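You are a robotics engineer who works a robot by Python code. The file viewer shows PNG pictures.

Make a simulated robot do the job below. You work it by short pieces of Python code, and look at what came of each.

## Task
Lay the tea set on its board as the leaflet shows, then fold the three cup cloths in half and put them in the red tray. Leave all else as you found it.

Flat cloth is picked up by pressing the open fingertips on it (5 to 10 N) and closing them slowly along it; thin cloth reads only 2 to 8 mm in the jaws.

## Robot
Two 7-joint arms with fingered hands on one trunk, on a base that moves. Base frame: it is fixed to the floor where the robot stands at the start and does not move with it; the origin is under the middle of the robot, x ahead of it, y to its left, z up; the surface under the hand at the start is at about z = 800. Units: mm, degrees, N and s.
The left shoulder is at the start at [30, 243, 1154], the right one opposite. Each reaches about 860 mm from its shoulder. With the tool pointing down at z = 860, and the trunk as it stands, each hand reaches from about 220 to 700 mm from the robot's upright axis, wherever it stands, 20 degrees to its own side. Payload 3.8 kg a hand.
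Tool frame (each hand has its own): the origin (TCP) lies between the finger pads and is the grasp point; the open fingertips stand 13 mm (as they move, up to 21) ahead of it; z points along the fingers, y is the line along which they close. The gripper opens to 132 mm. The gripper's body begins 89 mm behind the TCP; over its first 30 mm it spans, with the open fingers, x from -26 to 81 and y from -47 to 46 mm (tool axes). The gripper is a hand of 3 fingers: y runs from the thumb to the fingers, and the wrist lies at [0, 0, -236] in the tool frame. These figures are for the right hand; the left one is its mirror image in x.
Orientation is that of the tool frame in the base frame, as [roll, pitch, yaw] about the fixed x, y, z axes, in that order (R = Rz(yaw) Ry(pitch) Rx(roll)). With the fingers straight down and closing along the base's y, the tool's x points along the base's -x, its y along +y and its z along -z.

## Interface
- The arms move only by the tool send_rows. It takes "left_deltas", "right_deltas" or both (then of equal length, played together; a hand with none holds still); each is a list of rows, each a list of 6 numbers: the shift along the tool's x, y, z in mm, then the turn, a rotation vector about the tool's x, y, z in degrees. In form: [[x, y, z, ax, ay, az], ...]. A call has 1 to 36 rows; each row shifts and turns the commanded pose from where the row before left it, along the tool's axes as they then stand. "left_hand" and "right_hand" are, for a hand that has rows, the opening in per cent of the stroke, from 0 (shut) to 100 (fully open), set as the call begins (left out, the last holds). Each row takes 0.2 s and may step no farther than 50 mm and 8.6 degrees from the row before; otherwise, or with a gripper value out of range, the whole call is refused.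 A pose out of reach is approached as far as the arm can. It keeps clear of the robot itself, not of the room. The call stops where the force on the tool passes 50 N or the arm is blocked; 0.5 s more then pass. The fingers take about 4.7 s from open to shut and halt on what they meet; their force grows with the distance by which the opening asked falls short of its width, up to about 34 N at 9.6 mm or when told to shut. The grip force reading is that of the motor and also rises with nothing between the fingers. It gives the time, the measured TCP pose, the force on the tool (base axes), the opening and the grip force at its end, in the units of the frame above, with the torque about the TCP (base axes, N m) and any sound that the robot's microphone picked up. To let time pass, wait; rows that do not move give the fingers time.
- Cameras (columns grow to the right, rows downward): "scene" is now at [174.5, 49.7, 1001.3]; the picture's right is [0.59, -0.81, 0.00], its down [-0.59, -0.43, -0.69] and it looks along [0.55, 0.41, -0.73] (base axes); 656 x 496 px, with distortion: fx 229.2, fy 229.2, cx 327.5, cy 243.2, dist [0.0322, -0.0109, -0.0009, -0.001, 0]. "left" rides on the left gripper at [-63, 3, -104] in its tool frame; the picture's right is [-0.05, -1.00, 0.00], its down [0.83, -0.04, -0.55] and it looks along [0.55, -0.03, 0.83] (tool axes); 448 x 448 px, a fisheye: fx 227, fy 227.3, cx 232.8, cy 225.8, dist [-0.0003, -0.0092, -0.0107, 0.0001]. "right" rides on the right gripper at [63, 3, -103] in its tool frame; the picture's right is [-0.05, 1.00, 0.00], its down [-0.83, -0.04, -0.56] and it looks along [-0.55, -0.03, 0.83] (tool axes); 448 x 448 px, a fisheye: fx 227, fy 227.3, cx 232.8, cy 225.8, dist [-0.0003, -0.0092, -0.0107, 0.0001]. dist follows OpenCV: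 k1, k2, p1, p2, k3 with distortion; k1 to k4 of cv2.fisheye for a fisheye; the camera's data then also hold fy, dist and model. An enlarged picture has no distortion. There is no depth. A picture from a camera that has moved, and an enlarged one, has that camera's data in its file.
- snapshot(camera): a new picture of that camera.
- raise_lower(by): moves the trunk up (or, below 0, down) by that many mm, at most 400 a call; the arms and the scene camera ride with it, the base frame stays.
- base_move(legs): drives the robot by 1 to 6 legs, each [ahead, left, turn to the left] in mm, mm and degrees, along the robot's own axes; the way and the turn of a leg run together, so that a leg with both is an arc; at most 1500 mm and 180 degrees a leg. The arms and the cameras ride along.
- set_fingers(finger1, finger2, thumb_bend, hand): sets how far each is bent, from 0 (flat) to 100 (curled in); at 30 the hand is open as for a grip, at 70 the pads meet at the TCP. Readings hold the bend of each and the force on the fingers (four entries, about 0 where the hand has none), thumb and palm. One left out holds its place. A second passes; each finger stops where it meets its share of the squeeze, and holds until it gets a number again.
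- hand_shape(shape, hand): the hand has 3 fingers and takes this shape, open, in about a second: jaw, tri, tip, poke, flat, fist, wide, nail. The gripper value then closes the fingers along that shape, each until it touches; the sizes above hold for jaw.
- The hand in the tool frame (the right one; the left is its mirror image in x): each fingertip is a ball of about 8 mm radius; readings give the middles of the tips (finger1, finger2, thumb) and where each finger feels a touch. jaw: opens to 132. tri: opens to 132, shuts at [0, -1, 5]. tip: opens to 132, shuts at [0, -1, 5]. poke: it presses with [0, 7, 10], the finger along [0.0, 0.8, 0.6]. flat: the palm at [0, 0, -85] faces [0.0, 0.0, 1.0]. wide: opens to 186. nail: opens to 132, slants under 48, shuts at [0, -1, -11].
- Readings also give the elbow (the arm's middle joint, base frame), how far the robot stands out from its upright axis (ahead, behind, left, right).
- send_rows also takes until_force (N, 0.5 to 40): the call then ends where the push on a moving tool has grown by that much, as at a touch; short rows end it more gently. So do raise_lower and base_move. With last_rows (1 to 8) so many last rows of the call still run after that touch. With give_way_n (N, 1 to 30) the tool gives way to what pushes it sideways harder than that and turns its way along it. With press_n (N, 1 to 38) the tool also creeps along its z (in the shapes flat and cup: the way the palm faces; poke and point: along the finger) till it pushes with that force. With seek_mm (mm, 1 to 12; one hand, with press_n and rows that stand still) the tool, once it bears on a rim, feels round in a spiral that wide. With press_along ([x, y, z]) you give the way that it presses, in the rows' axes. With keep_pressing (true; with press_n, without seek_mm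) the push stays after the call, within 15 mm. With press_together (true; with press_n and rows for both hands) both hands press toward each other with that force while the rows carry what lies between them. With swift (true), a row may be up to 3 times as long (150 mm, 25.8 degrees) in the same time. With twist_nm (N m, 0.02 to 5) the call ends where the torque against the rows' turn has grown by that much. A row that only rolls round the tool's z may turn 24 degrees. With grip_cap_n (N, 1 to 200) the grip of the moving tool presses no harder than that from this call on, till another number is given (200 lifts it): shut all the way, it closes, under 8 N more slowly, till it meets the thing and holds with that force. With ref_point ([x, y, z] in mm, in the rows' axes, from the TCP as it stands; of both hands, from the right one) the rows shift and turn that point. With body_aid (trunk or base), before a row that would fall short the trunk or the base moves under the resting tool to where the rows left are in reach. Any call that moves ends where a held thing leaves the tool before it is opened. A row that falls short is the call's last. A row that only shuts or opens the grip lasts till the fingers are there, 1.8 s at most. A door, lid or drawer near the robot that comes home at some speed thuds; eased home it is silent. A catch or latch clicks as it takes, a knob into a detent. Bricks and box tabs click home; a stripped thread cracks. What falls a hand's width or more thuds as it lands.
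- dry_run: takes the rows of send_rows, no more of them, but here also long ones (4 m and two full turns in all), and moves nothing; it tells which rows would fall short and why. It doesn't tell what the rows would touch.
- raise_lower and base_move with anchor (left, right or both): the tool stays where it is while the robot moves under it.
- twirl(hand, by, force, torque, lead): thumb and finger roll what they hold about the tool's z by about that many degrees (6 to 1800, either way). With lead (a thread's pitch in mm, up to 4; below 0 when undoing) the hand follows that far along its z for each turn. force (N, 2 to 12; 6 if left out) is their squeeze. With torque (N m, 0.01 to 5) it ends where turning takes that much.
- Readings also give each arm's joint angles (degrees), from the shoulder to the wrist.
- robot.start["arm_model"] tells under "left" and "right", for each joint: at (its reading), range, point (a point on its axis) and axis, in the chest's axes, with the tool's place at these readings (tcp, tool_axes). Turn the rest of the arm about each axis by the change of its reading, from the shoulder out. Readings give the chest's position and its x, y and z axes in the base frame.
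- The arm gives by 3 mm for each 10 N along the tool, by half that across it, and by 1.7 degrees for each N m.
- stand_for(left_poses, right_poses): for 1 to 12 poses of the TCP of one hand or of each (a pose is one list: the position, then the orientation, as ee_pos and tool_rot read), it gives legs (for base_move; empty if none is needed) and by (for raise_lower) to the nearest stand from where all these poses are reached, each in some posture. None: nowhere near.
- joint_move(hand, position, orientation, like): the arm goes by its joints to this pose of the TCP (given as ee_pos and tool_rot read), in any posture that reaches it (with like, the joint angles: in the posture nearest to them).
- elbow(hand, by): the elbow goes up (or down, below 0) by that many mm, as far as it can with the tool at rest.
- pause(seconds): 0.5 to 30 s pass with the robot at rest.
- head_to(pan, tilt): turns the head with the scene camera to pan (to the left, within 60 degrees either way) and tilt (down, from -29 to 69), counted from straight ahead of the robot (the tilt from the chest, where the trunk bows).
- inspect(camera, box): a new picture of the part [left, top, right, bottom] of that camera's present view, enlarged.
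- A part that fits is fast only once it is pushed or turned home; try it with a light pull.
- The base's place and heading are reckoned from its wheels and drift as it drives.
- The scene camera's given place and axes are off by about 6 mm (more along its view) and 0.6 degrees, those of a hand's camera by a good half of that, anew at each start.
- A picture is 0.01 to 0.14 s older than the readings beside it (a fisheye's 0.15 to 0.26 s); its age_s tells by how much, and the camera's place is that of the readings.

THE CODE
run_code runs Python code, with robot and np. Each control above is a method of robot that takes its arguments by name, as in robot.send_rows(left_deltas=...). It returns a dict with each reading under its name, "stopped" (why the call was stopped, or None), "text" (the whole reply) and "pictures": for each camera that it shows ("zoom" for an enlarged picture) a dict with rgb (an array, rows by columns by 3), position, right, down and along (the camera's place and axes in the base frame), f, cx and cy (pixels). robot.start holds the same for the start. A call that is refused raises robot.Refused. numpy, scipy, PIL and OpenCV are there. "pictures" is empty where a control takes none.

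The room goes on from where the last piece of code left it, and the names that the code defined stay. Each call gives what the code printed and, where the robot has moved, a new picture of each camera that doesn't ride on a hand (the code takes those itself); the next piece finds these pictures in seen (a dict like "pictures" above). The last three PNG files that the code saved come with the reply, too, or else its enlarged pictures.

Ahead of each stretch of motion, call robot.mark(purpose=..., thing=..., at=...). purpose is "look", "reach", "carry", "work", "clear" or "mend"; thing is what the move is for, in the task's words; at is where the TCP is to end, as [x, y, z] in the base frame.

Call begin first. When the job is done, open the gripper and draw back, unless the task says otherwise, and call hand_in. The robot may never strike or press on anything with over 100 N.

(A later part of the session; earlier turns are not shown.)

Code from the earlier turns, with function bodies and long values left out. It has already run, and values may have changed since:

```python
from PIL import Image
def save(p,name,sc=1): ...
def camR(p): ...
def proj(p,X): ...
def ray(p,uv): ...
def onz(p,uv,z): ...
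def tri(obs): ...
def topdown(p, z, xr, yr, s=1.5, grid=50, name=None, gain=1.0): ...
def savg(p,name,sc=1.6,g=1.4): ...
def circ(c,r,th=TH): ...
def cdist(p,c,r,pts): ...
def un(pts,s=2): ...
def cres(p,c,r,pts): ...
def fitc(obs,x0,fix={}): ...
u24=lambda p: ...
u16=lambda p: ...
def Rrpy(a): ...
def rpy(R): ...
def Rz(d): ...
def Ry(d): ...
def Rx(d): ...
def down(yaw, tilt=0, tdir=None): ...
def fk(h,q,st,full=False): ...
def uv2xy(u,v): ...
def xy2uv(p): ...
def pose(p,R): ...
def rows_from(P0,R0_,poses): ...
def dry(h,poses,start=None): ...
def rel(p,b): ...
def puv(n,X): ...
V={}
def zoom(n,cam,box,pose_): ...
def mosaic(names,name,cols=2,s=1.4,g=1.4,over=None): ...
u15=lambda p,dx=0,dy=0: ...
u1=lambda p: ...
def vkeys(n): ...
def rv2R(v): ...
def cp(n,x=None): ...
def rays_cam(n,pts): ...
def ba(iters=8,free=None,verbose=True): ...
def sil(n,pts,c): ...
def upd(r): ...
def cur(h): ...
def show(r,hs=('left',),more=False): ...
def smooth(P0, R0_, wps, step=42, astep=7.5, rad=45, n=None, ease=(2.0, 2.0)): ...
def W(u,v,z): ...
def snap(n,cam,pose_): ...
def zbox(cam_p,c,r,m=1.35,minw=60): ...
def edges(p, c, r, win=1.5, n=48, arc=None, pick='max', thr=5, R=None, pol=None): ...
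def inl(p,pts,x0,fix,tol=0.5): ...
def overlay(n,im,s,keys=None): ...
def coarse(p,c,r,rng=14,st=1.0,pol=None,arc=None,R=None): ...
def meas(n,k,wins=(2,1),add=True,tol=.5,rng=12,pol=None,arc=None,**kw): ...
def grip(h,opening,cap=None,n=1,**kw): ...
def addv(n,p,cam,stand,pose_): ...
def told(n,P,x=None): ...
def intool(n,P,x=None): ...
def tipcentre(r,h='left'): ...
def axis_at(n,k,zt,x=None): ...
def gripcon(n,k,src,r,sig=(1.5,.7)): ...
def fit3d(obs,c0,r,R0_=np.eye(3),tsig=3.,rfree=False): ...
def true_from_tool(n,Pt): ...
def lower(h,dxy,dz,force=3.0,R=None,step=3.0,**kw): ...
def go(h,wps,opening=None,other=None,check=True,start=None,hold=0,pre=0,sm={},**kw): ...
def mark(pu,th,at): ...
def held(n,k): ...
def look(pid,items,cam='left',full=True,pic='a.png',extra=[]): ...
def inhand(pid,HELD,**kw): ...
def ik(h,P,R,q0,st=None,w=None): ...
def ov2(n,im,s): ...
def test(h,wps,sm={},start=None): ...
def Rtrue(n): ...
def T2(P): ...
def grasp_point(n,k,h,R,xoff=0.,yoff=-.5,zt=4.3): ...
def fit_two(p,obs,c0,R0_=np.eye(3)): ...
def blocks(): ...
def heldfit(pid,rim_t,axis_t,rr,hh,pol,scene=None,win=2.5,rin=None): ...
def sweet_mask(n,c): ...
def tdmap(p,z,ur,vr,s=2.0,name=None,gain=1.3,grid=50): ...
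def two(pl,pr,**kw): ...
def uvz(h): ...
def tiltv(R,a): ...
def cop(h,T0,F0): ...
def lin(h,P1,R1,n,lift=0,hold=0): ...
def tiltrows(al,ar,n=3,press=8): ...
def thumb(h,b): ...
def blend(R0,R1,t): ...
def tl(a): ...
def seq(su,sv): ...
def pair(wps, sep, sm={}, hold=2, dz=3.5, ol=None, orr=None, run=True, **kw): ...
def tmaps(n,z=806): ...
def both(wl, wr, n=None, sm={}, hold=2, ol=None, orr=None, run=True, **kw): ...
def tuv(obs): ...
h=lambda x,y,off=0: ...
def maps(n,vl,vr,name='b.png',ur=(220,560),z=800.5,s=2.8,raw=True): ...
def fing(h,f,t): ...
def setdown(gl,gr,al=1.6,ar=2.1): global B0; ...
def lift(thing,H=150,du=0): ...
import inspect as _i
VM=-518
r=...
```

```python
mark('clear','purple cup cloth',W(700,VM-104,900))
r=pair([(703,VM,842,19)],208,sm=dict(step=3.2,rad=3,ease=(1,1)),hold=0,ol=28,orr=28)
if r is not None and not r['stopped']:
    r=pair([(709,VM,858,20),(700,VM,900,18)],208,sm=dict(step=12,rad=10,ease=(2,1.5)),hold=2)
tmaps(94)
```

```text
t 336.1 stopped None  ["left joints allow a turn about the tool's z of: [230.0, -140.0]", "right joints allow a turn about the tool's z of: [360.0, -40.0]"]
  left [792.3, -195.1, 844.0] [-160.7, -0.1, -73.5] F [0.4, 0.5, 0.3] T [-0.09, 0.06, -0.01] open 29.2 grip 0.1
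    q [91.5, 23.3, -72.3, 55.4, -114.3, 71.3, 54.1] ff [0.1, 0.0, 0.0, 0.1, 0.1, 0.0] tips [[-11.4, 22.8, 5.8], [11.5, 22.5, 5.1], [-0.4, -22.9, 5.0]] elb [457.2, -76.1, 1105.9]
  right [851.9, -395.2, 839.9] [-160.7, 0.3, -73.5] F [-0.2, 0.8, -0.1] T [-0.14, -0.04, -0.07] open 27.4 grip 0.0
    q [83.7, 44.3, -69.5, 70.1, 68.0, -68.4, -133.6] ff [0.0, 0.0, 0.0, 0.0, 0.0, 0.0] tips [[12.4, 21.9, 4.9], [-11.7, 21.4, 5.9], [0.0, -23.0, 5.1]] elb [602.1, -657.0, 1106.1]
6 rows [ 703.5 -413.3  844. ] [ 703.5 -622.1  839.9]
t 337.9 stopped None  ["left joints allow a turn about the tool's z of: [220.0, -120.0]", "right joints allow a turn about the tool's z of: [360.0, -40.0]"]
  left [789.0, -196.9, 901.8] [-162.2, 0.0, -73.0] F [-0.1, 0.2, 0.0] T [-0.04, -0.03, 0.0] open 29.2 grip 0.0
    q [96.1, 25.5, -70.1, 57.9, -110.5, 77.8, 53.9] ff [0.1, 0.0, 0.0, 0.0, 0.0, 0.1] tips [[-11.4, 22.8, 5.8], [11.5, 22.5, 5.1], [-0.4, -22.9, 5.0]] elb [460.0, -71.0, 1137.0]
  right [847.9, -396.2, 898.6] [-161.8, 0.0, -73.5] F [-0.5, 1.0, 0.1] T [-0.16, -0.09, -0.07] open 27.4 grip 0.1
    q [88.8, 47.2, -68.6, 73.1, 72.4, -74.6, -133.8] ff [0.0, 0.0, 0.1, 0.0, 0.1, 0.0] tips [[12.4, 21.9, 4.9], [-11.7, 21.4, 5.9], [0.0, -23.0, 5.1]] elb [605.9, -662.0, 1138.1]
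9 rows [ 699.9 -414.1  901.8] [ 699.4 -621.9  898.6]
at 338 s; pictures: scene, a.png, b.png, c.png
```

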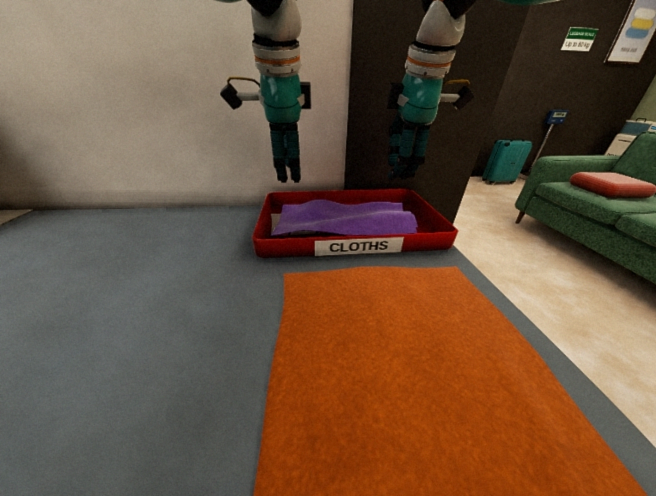

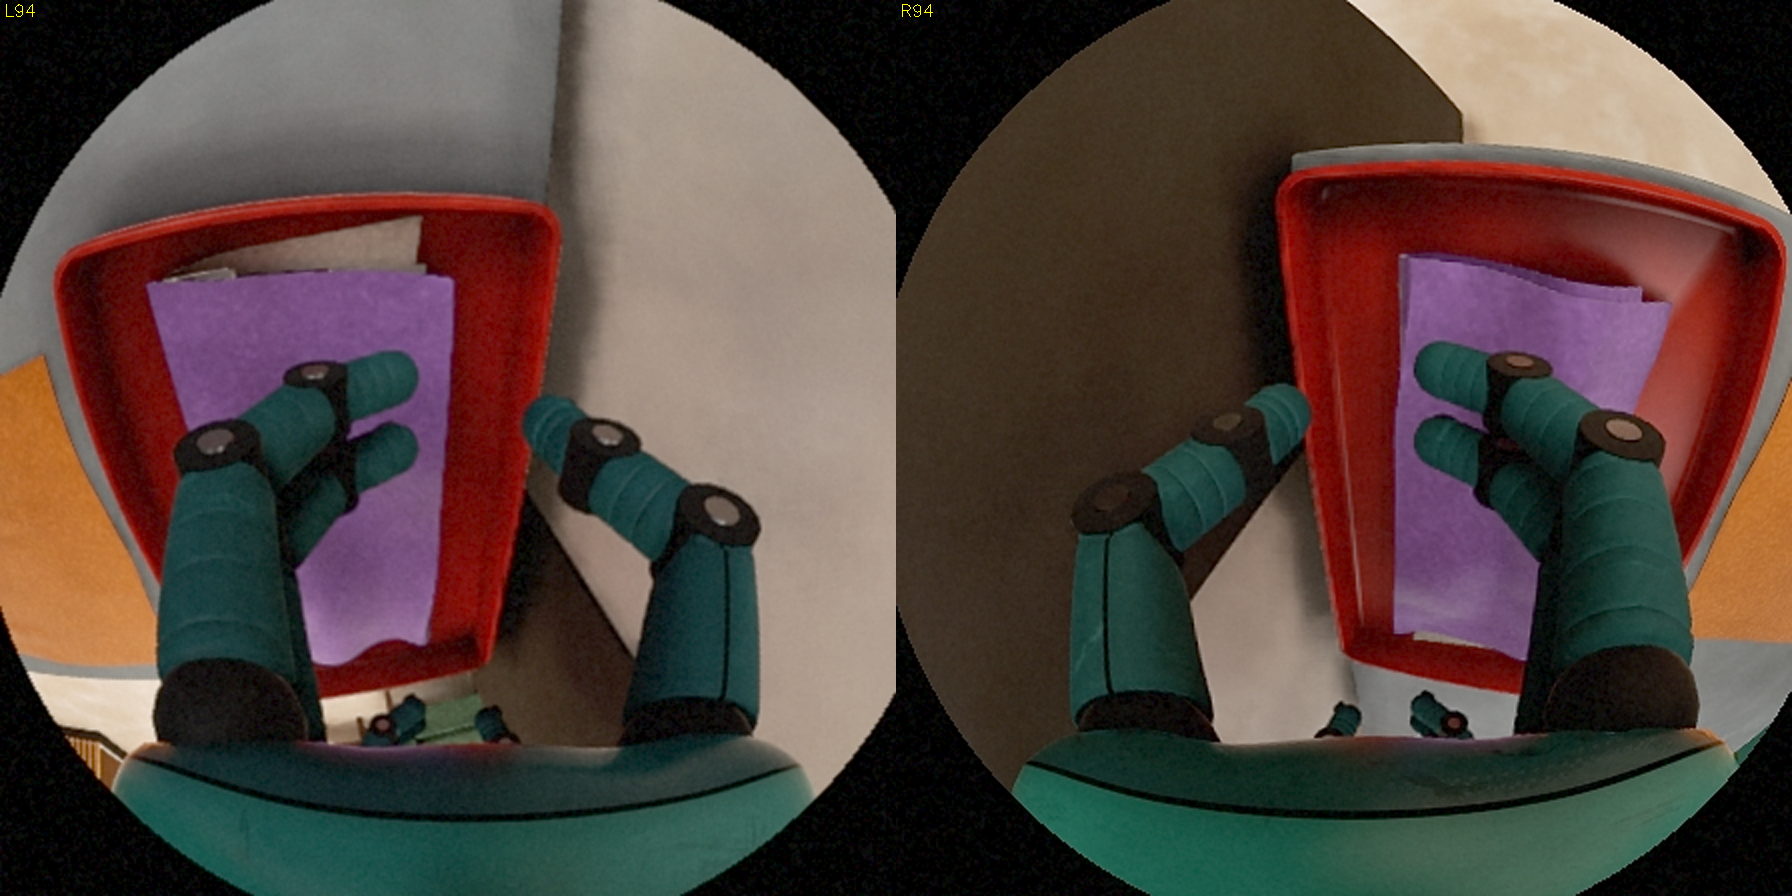

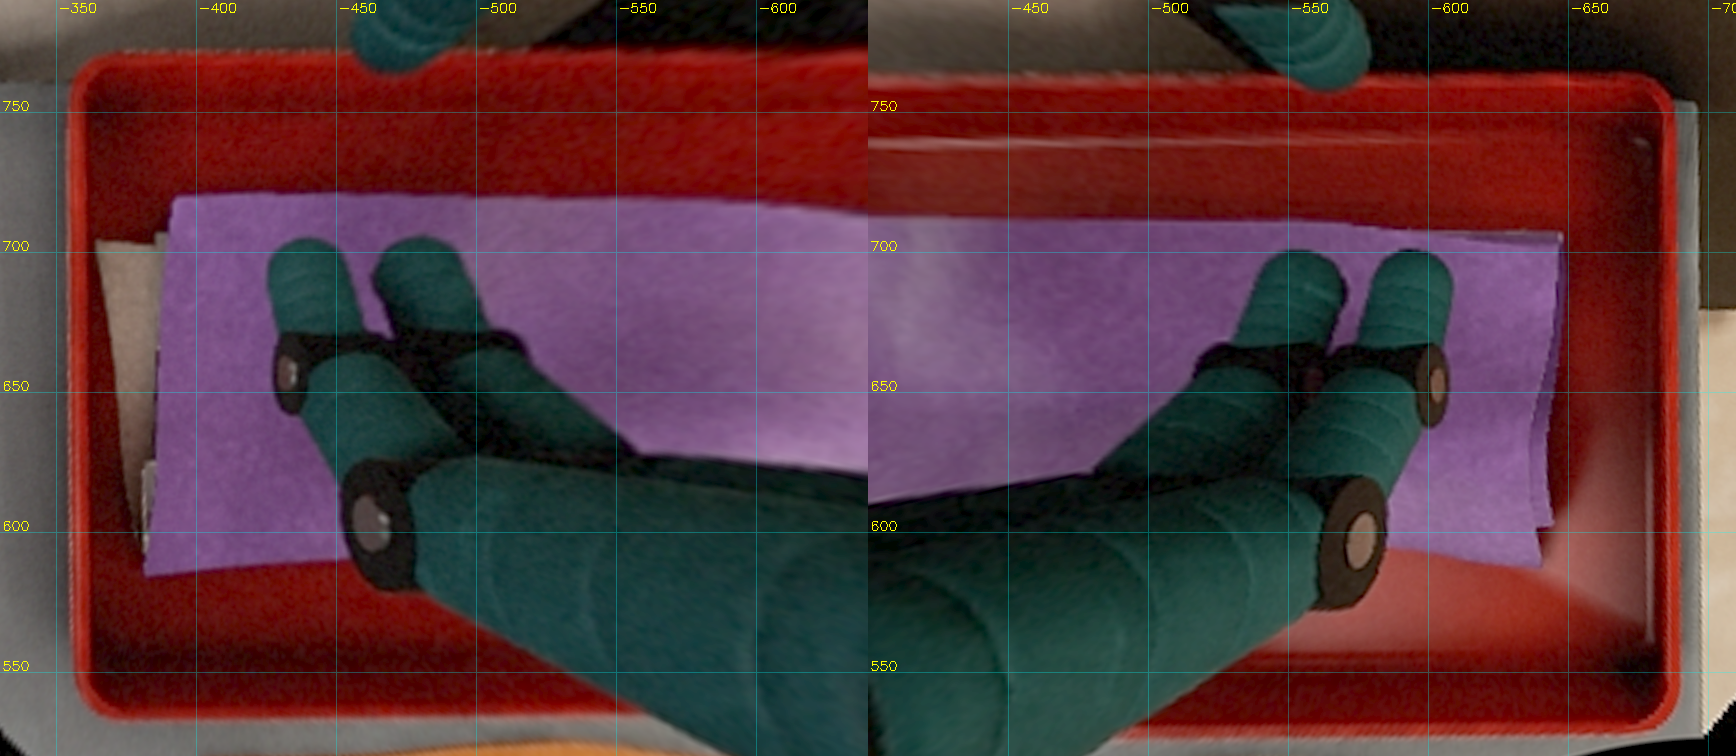

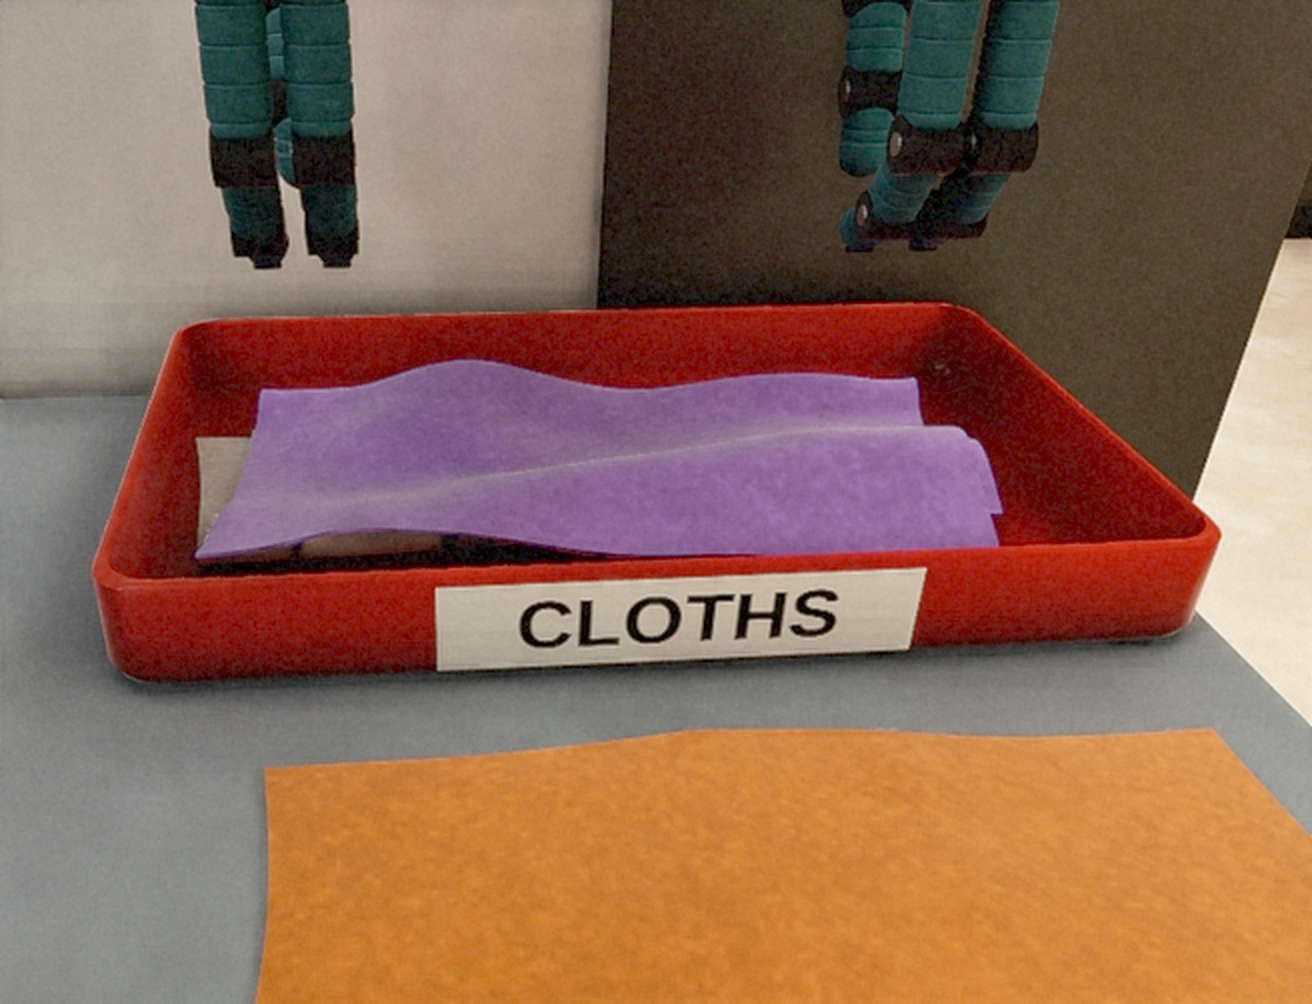

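```python
snap('S95','scene','s73')
a=tdmap(cp('S95'),800.5,(200,580),(-720,-350),s=2.6,gain=1.5)
b=tdmap(cp('R92'),800.5,(200,580),(-720,-350),s=2.6,gain=1.2)
Image.fromarray(np.hstack([a,b])).save('b.png')
# the purple cloth's maps just before its pinch, for comparison
print([k for k in V.keys()][-30:])
```

```text
['l85_z', 'r85_z', 'L86', 'R86', 's86_t', 'L87', 'R87', 's87_t', 'L88', 'R88', 'L89', 'R89', 'L90', 'R90', 'l90_z', 'r90_z', 'L91', 'R91', 's91', 'l91_z', 'r91_z', 'L92', 'R92', 'L93', 'R93', 's93_t', 'L94', 'R94', 's94_t', 'S95']
at 338 s; pictures: b.png
```

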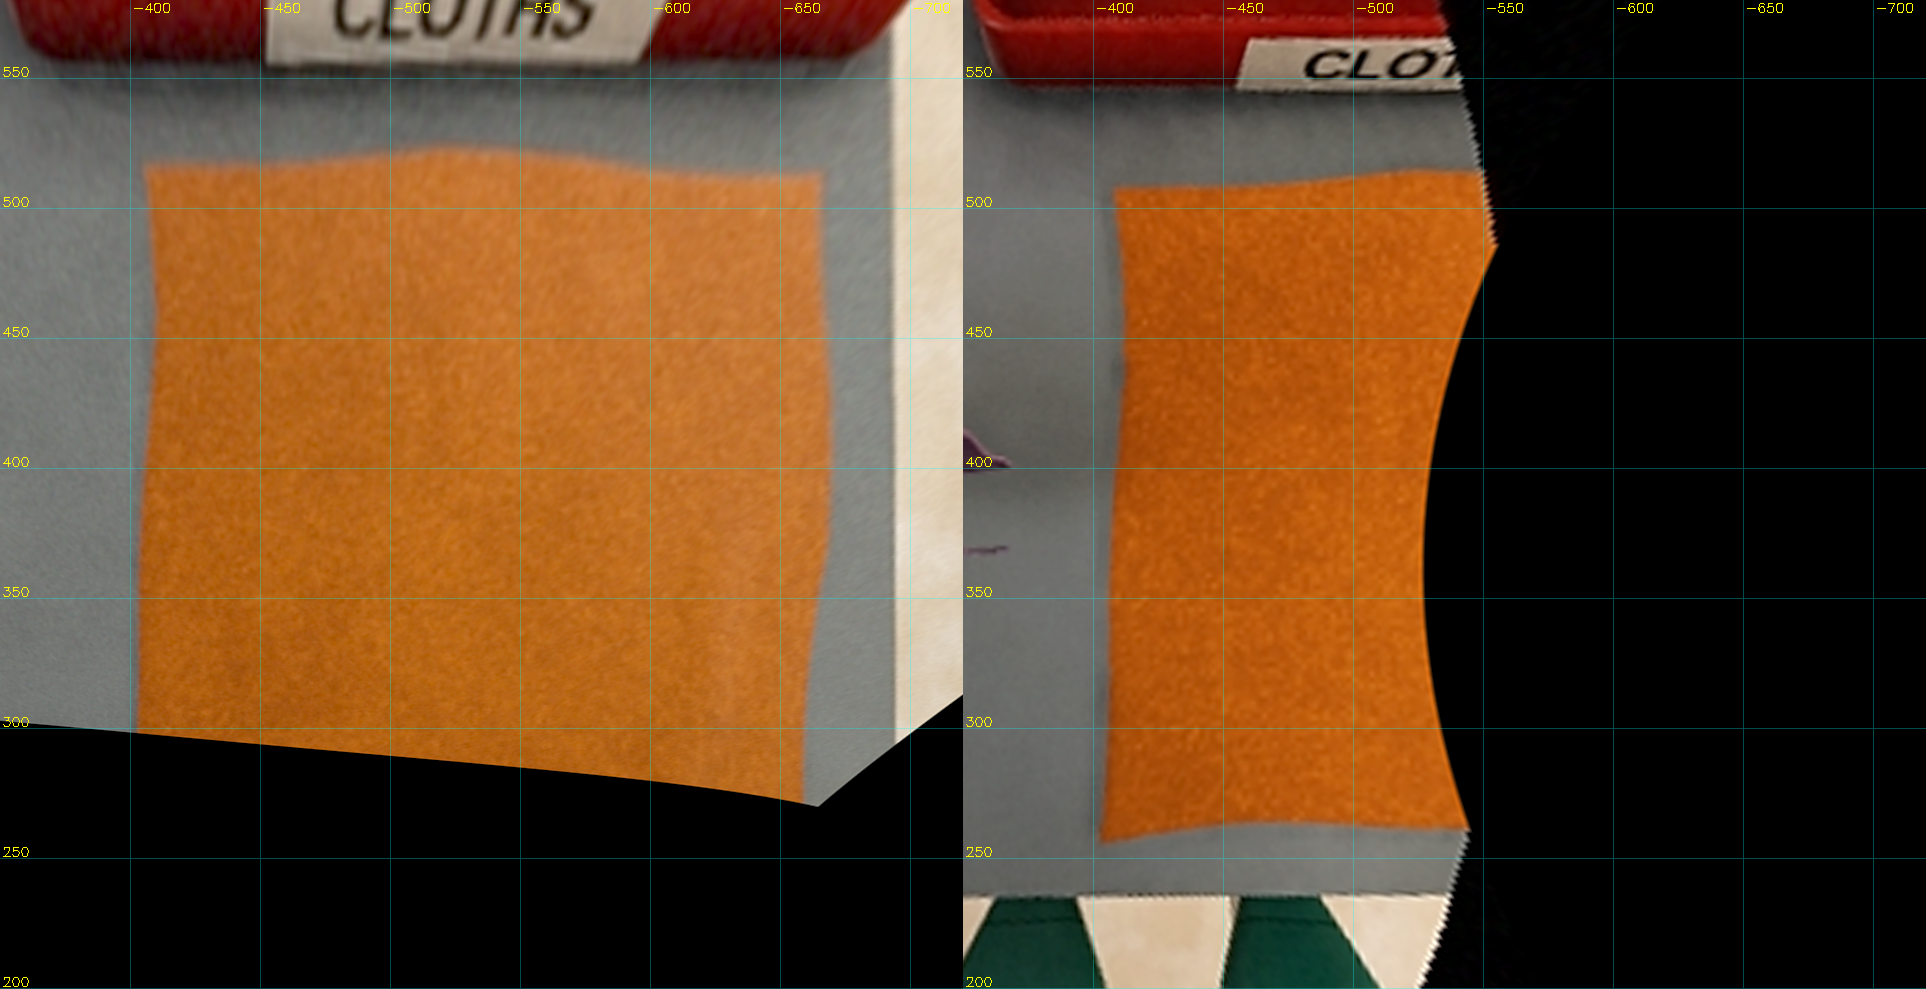

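```python
mark('reach','orange cup cloth',W(368,-638,812))
r=both([(600,-420,903,12),(420,-436,878,1),(372,-436,846,-1.6)],[(600,-626,900,12),(416,-638,874,1),(366,-638,842,-2.0)],sm=dict(step=26,rad=40,ease=(2,3)),hold=2,ol=90,orr=90)
VO=((-610,-360),(-710,-460))
maps(96,*VO)
print([ (k, np.r_[xy2uv(V[k]['p']['position'][:2]),V[k]['p']['position'][2]].round(1)) for k in ('L88','R88','L89','R89','L90','R90','L96','R96')])
VP=((-320,-70),(-420,-170))
Image.fromarray(np.hstack([tdmap(cp('L88'),800.5,(220,560),VP[0],s=2.8),tdmap(cp('R88'),800.5,(220,560),VP[1],s=2.8)])).save('c.png')
```

```text
t 341.6 stopped None  ["left joints allow a turn about the tool's z of: [270.0, -80.0]", "right joints allow a turn about the tool's z of: [280.0, -70.0]"]
  left [480.9, -310.0, 845.2] [178.5, 0.0, -73.9] F [0.1, 0.3, 0.0] T [-0.06, 0.0, 0.01] open 87.5 grip 0.0
    q [83.7, 33.2, -73.0, 117.3, -104.3, 91.7, 99.7] ff [0.0, 0.0, 0.0, 0.0, 0.0, 0.0] tips [[-12.0, 52.9, 5.0], [12.3, 53.0, 6.7], [0.3, -53.9, 4.4]] elb [425.0, -15.0, 1078.9]
  right [533.4, -506.7, 843.5] [177.9, 0.0, -73.2] F [-0.3, 1.0, 0.0] T [-0.17, -0.06, 0.0] open 86.8 grip 0.0
    q [73.6, 70.1, -71.1, 134.6, 77.6, -82.0, -98.9] ff [0.1, 0.0, 0.1, 0.0, 0.1, 0.0] tips [[11.9, 52.3, 5.1], [-11.9, 52.2, 5.5], [-0.2, -54.2, 4.2]] elb [554.9, -799.1, 1130.1]
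18 rows [ 372.3 -434.5  845.2] [ 366.4 -638.   843.5]
[('L88', array([370.4, -78. , 919.7])), ('R88', array([ 364. , -413.5,  915.3])), ('L89', array([370.6, -78.2, 920.1])), ('R89', array([ 363.7, -413.5,  915.8])), ('L90', array([371. , -78.5, 918.6])), ('R90', array([ 364.4, -413.3,  914.1])), ('L96', array([ 372.6, -370.8,  949.3])), ('R96', array([ 367.3, -701.5,  946.6]))]
at 342 s; pictures: scene, a.png, b.png, c.png
```

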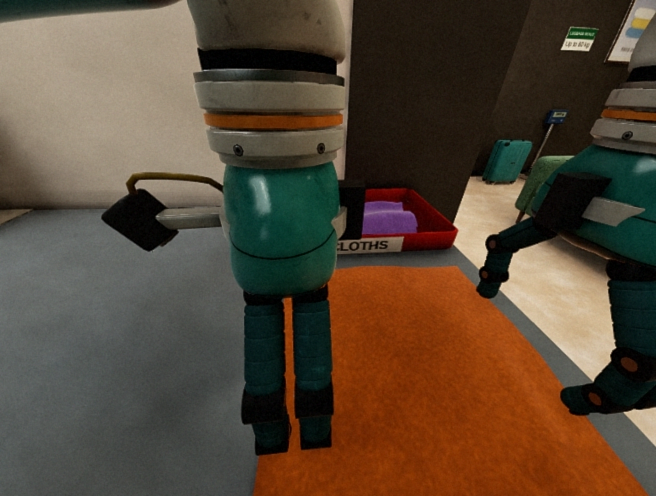

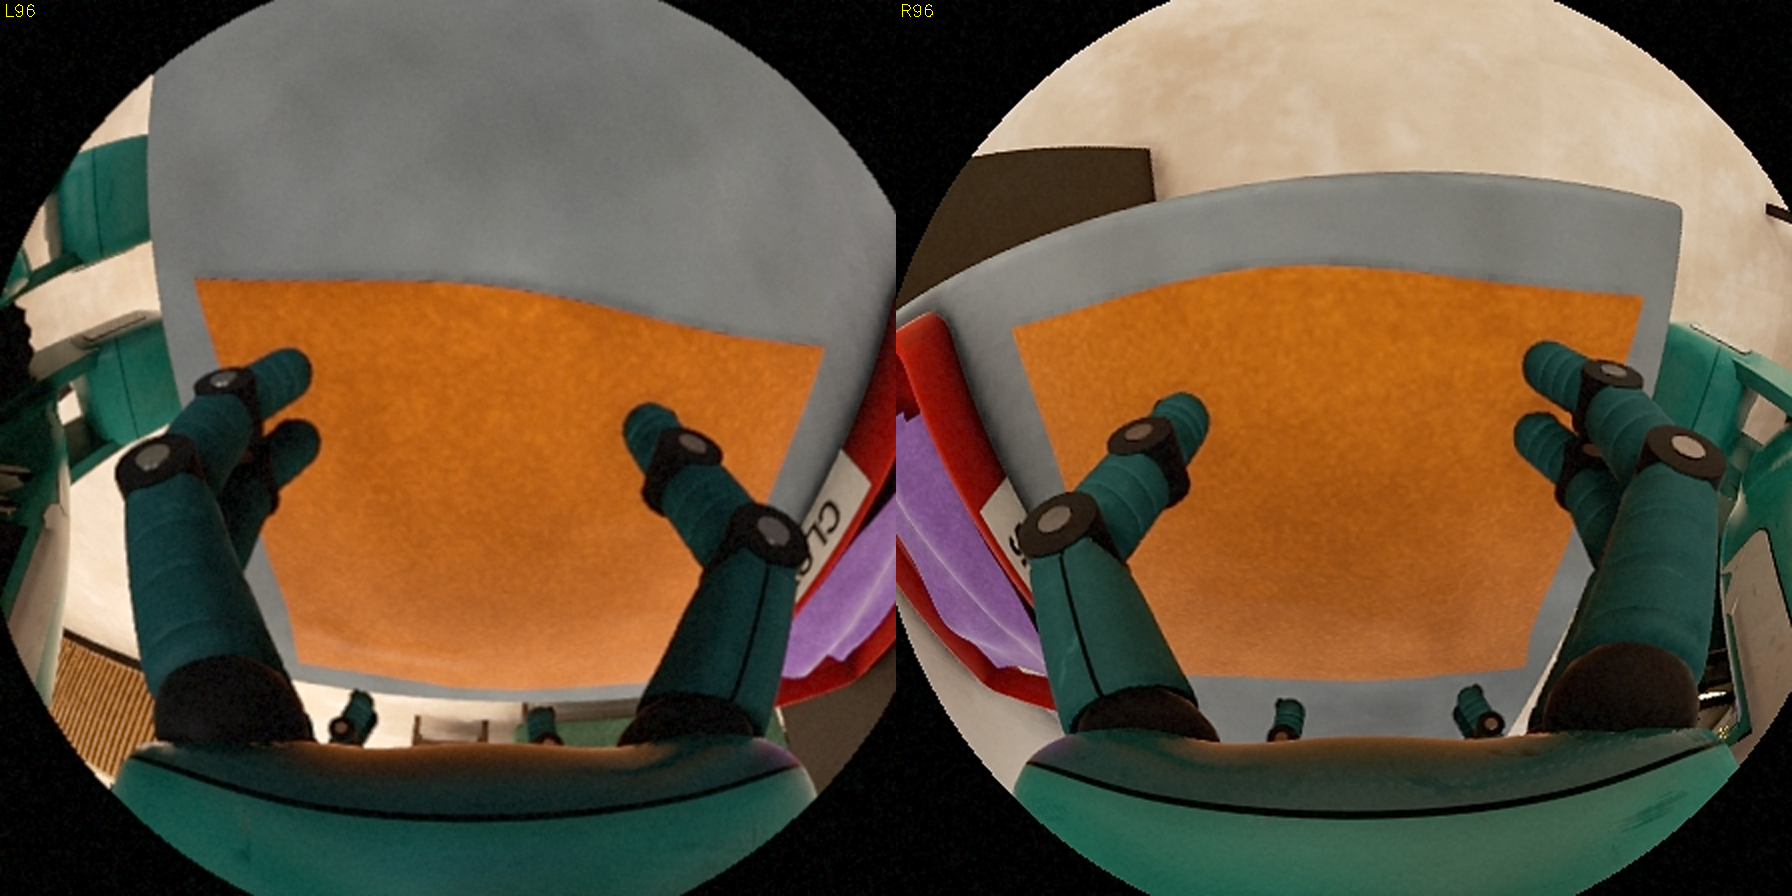

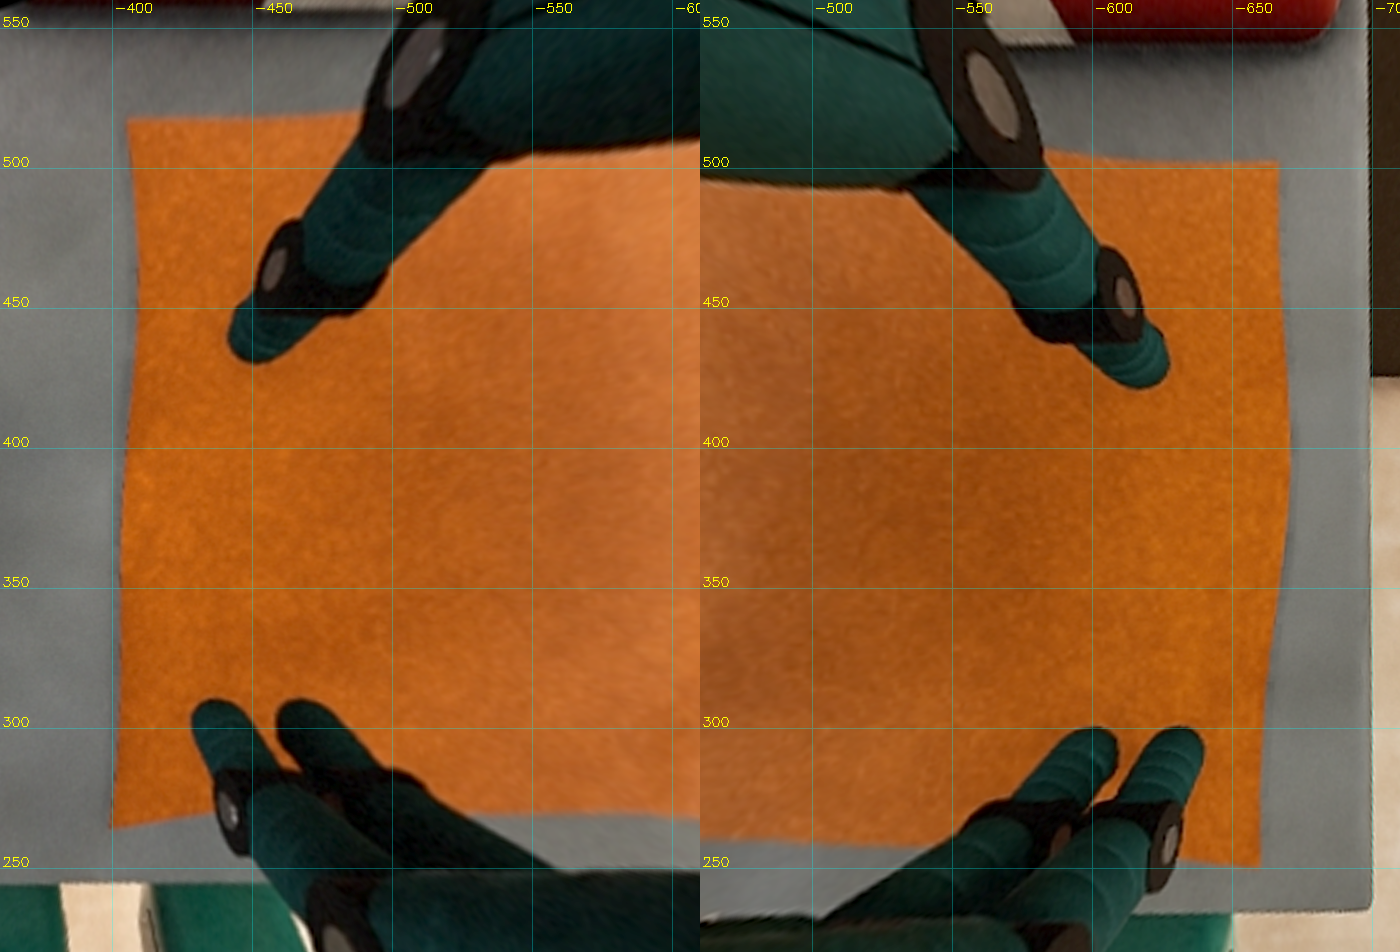

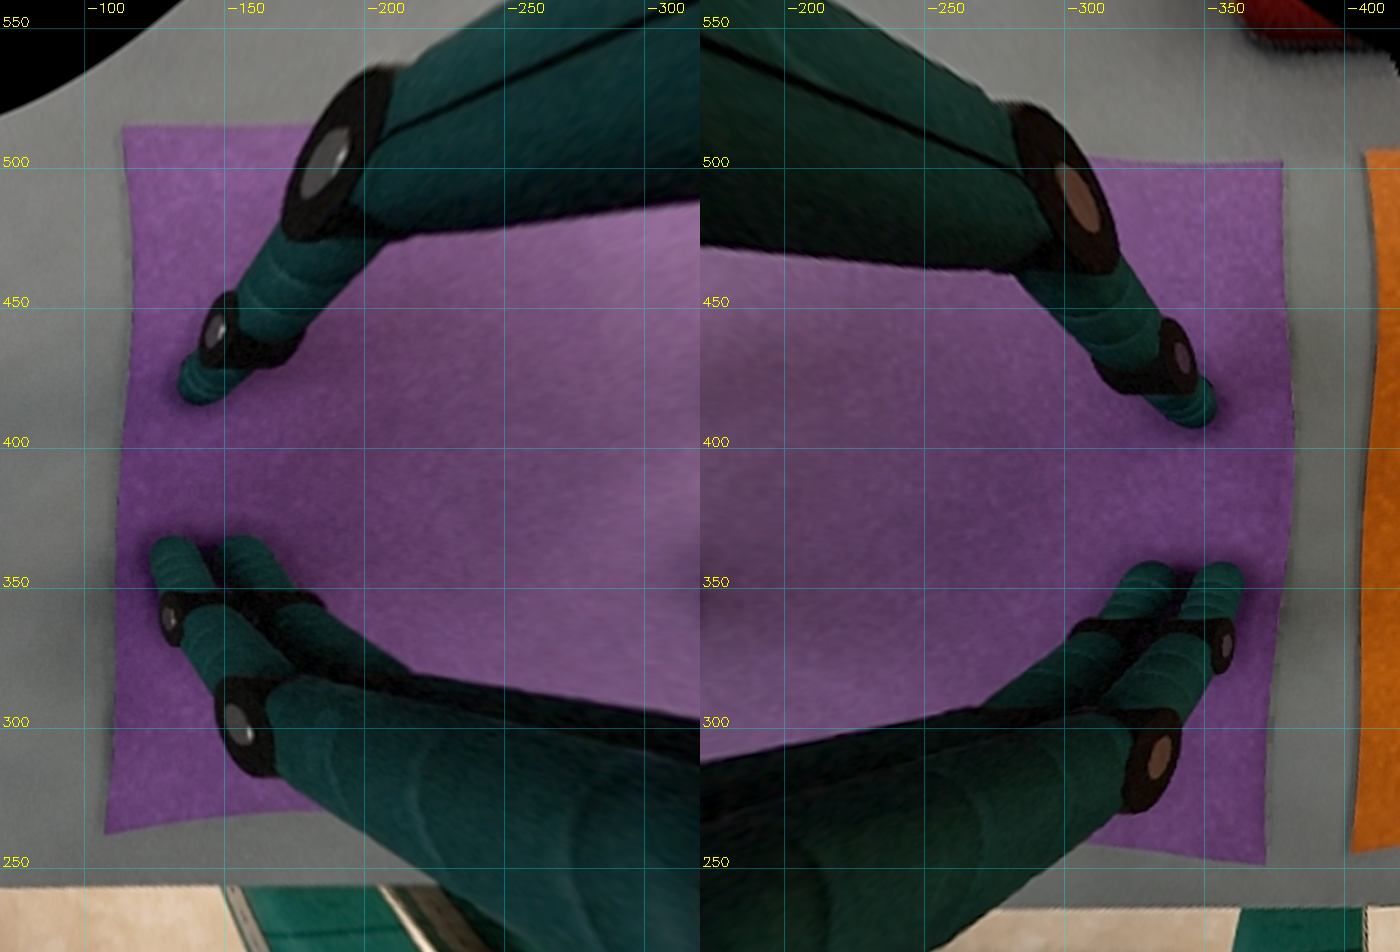

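```python
mark('reach','orange cup cloth',W(362,-639,812))
fing('left',70,44); fing('right',70,43.5)
setdown((373.3,-433.5),(362,-639),1.1,1.5)
maps(97,*VO)
```

```text
left None [69.0, 69.0, 45.0] [[-12.0, 9.7, 5.4], [11.9, 8.4, 5.7], [0.1, -52.4, 3.7]] F [0.2, 0.0, 0.0] [ 372.5 -434.3  845.3]
right None [69.0, 69.0, 45.0] [[12.6, 9.3, 6.1], [-11.9, 8.6, 4.5], [-0.2, -54.2, 4.2]] F [-0.3, 0.9, 0.0] [ 366.6 -637.9  843.6]
t 345.2 stopped None  ["left joints allow a turn about the tool's z of: [270.0, -80.0]", "right joints allow a turn about the tool's z of: [280.0, -70.0]"]
  left [481.3, -309.3, 818.6] [179.0, 0.0, -73.3] F [0.2, 0.1, 0.3] T [-0.02, 0.03, 0.0] open 46.4 grip 0.0
    q [81.3, 32.6, -75.3, 116.0, -108.2, 89.8, 99.5] ff [0.0, 0.1, 0.0, 0.0, 0.0, 0.0] tips [[-11.4, 7.3, 6.2], [12.0, 8.1, 5.8], [0.1, -52.4, 3.7]] elb [420.0, -16.1, 1064.1]
  right [528.9, -509.1, 815.1] [178.3, -0.1, -73.7] F [-0.3, 0.9, -0.1] T [-0.17, -0.06, 0.0] open 48.2 grip 0.0
    q [70.3, 68.8, -73.3, 134.0, 72.1, -80.2, -97.9] ff [0.0, 0.0, 0.0, 0.0, 0.0, 0.0] tips [[11.8, 7.8, 5.6], [-11.5, 7.3, 5.2], [-0.2, -54.2, 4.2]] elb [552.0, -799.1, 1112.9]
t 346.3 stopped None  ["left joints allow a turn about the tool's z of: [270.0, -80.0]", "right joints allow a turn about the tool's z of: [280.0, -80.0]"]
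  left [480.5, -309.1, 815.4] [179.1, 0.0, -73.3] F [-1.5, 0.8, 9.0] T [0.07, -0.11, 0.04] open 46.4 grip 0.0
    q [81.0, 32.4, -75.7, 115.8, -108.8, 89.6, 99.4] ff [0.0, 0.1, 0.0, 0.0, 0.0, 0.1] tips [[-12.0, 7.9, 5.0], [11.9, 7.6, 5.4], [0.2, -53.0, 4.3]] elb [419.9, -16.2, 1062.0]
  right [527.9, -509.5, 812.5] [178.3, -0.1, -73.7] F [-1.4, -0.5, 9.9] T [-0.22, -0.01, -0.01] open 48.2 grip 0.0
    q [69.9, 68.6, -73.5, 133.7, 71.7, -80.1, -98.0] ff [0.0, 0.0, 0.0, 0.0, 0.0, 0.1] tips [[11.8, 7.8, 5.6], [-11.5, 7.3, 5.2], [-0.2, -54.2, 4.2]] elb [551.1, -799.0, 1111.0]
[ 372.2 -433.5  815.4] [ 360.3 -639.1  812.5] ['Fz 9.0 cop u 19 v 9', 'Fz 9.9 cop u -7 v -5']
at 346 s; pictures: scene, a.png, b.png
```

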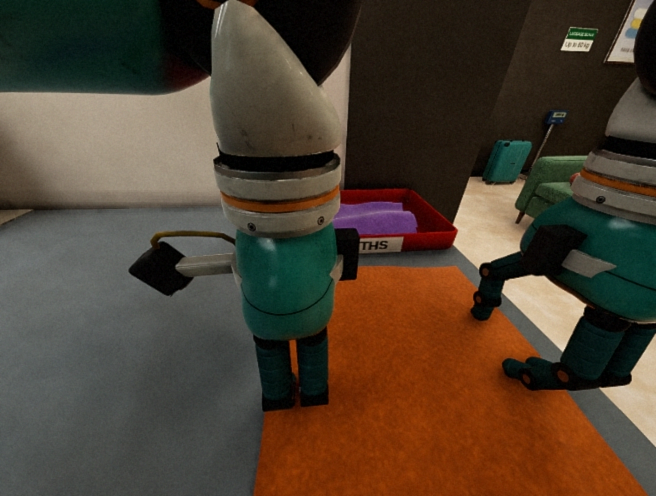

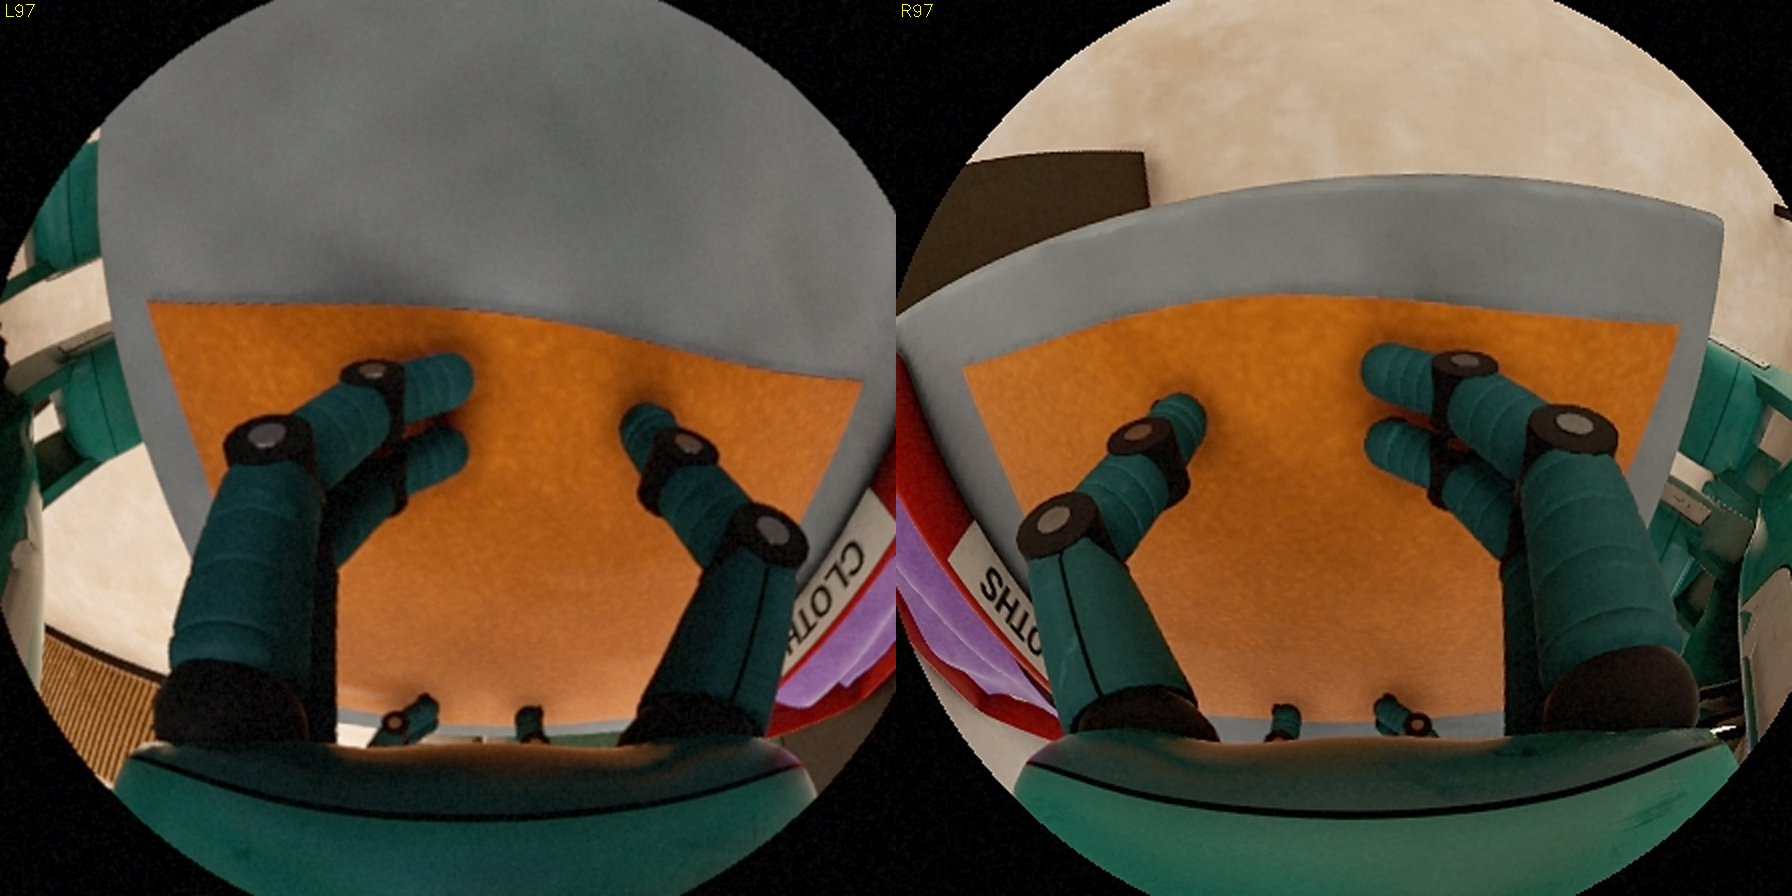

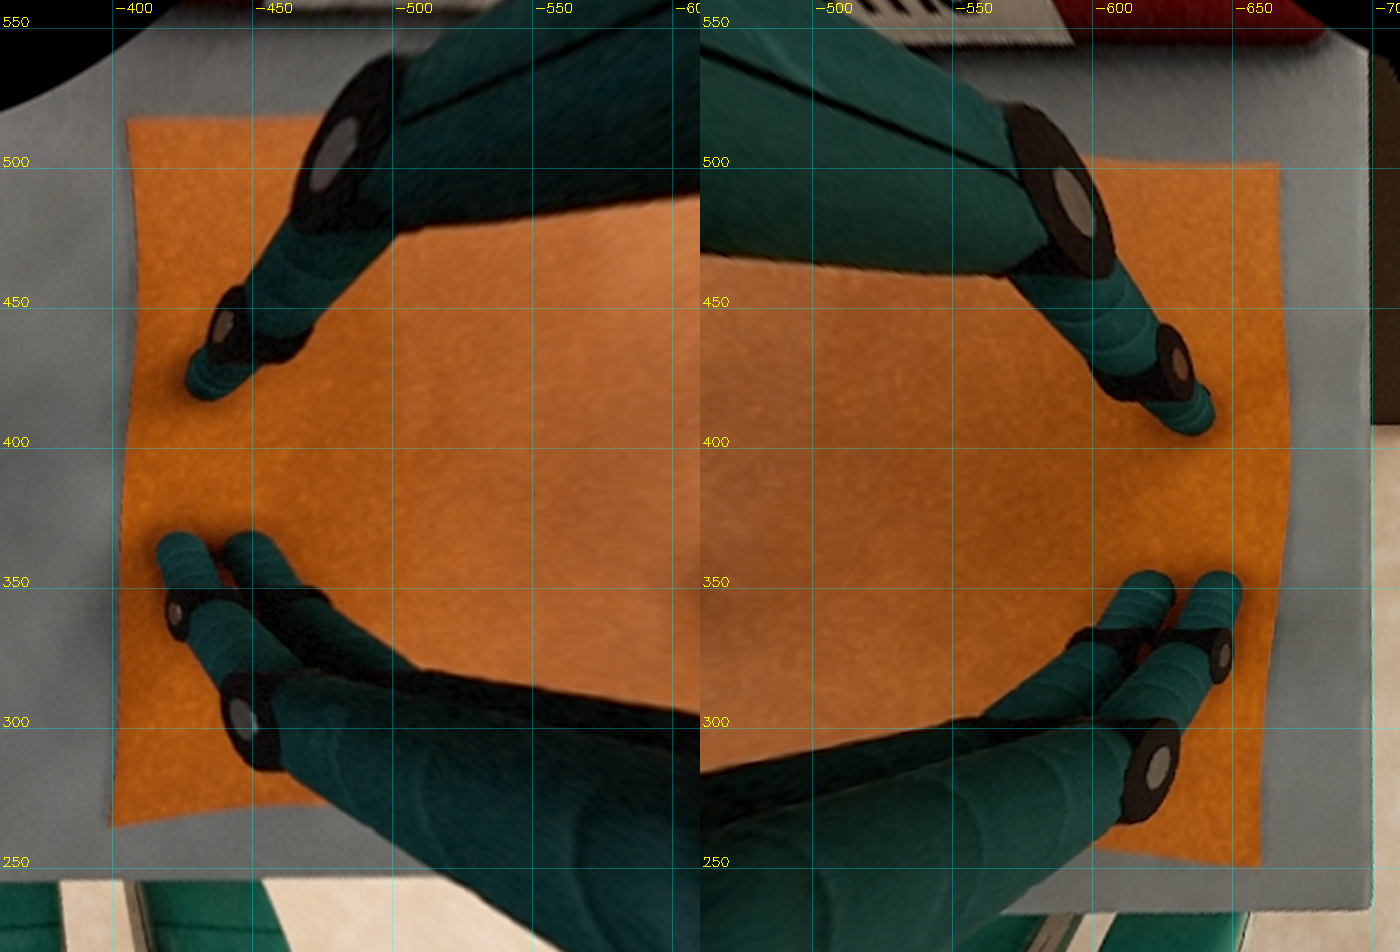

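```python
mark('work','orange cup cloth',cur('right')[0])
r=tiltrows(0,0.8,2)
```

```text
None [ 372.4 -433.5  815.5] [ 360.7 -639.1  812.7] ['Fz 8.3 cop u 20 v 7', 'Fz 6.2 cop u 1 v -2']
at 347 s; pictures: scene
```

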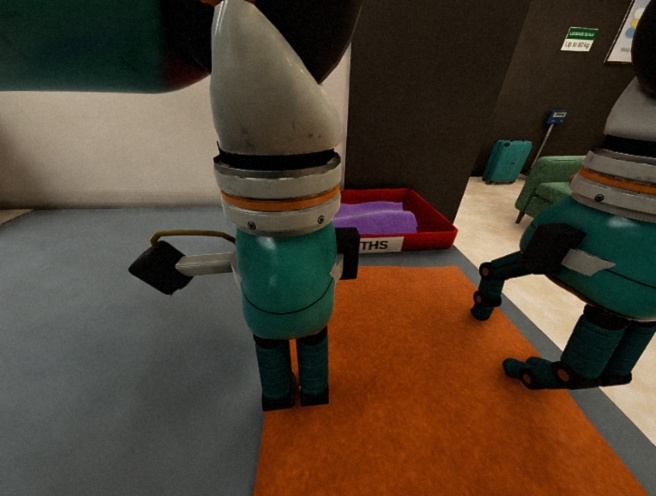

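```python
r=tiltrows(0,0.5,3); show(r,('left','right'))
```

```text
None [ 372.4 -433.5  815.5] [ 360.7 -639.2  812.7] ['Fz 7.8 cop u 21 v 11', 'Fz 8.6 cop u 12 v -4']
t 347.7 stopped None  ["left joints allow a turn about the tool's z of: [270.0, -80.0]", "right joints allow a turn about the tool's z of: [280.0, -70.0]"]
  left [480.7, -309.1, 815.5] [179.1, 0.0, -73.3] F [-1.8, 0.8, 7.8] T [0.07, -0.1, 0.03] open 46.4 grip 0.0
    q [81.0, 32.4, -75.6, 115.8, -108.7, 89.6, 99.4] ff [0.0, 0.0, 0.1, 0.0, 0.0, 0.0] tips [[-12.0, 7.9, 5.0], [11.2, 7.6, 5.5], [0.2, -53.0, 4.3]] elb [419.9, -16.2, 1062.0]
  right [528.3, -509.5, 812.7] [177.7, -0.1, -73.7] F [-1.3, -0.5, 8.6] T [-0.15, -0.17, -0.01] open 48.2 grip 0.0
    q [70.1, 68.5, -73.4, 133.1, 72.6, -80.1, -98.6] ff [0.0, 0.0, 0.1, 0.0, 0.0, 0.1] tips [[11.8, 7.8, 5.6], [-11.5, 7.3, 5.2], [-0.2, -54.2, 4.2]] elb [551.9, -797.9, 1110.9]
at 348 s; pictures: scene
```

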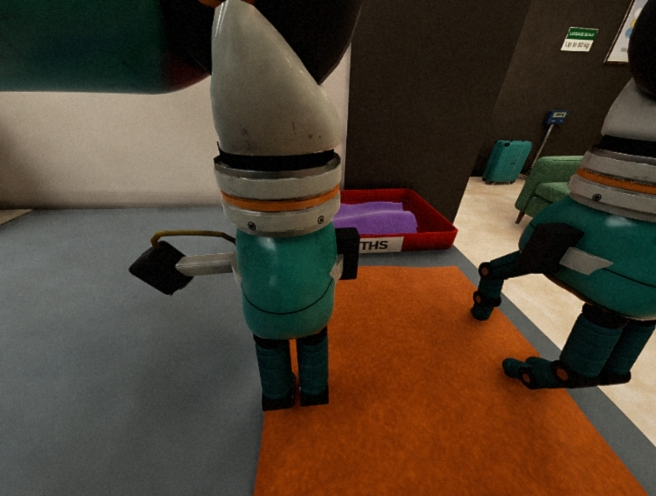

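```python
thumb('left',57); thumb('right',57)
maps(98,*VO)
```

```text
left None [69.0, 70.0, 53.0] [[-11.9, 9.2, 5.8], [12.0, 8.3, 6.2], [0.5, -36.9, 3.8]] grip 0.0 F [0.6, 1.6, 8.4] Fz 8.4 cop u 28 v 5 [0.1, 0.0, 0.0, 0.0, 0.0, 0.0] [ 373.6 -433.8  815.8]
right None [69.0, 70.0, 53.0] [[11.7, 9.6, 6.0], [-11.5, 7.3, 5.2], [0.0, -38.3, 3.9]] grip 0.0 F [1.9, 0.8, 8.9] Fz 8.9 cop u 24 v -5 [0.0, 0.1, 0.1, 0.0, 0.0, 0.0] [ 363.3 -639.   813.2]
at 350 s; pictures: scene, a.png, b.png
```

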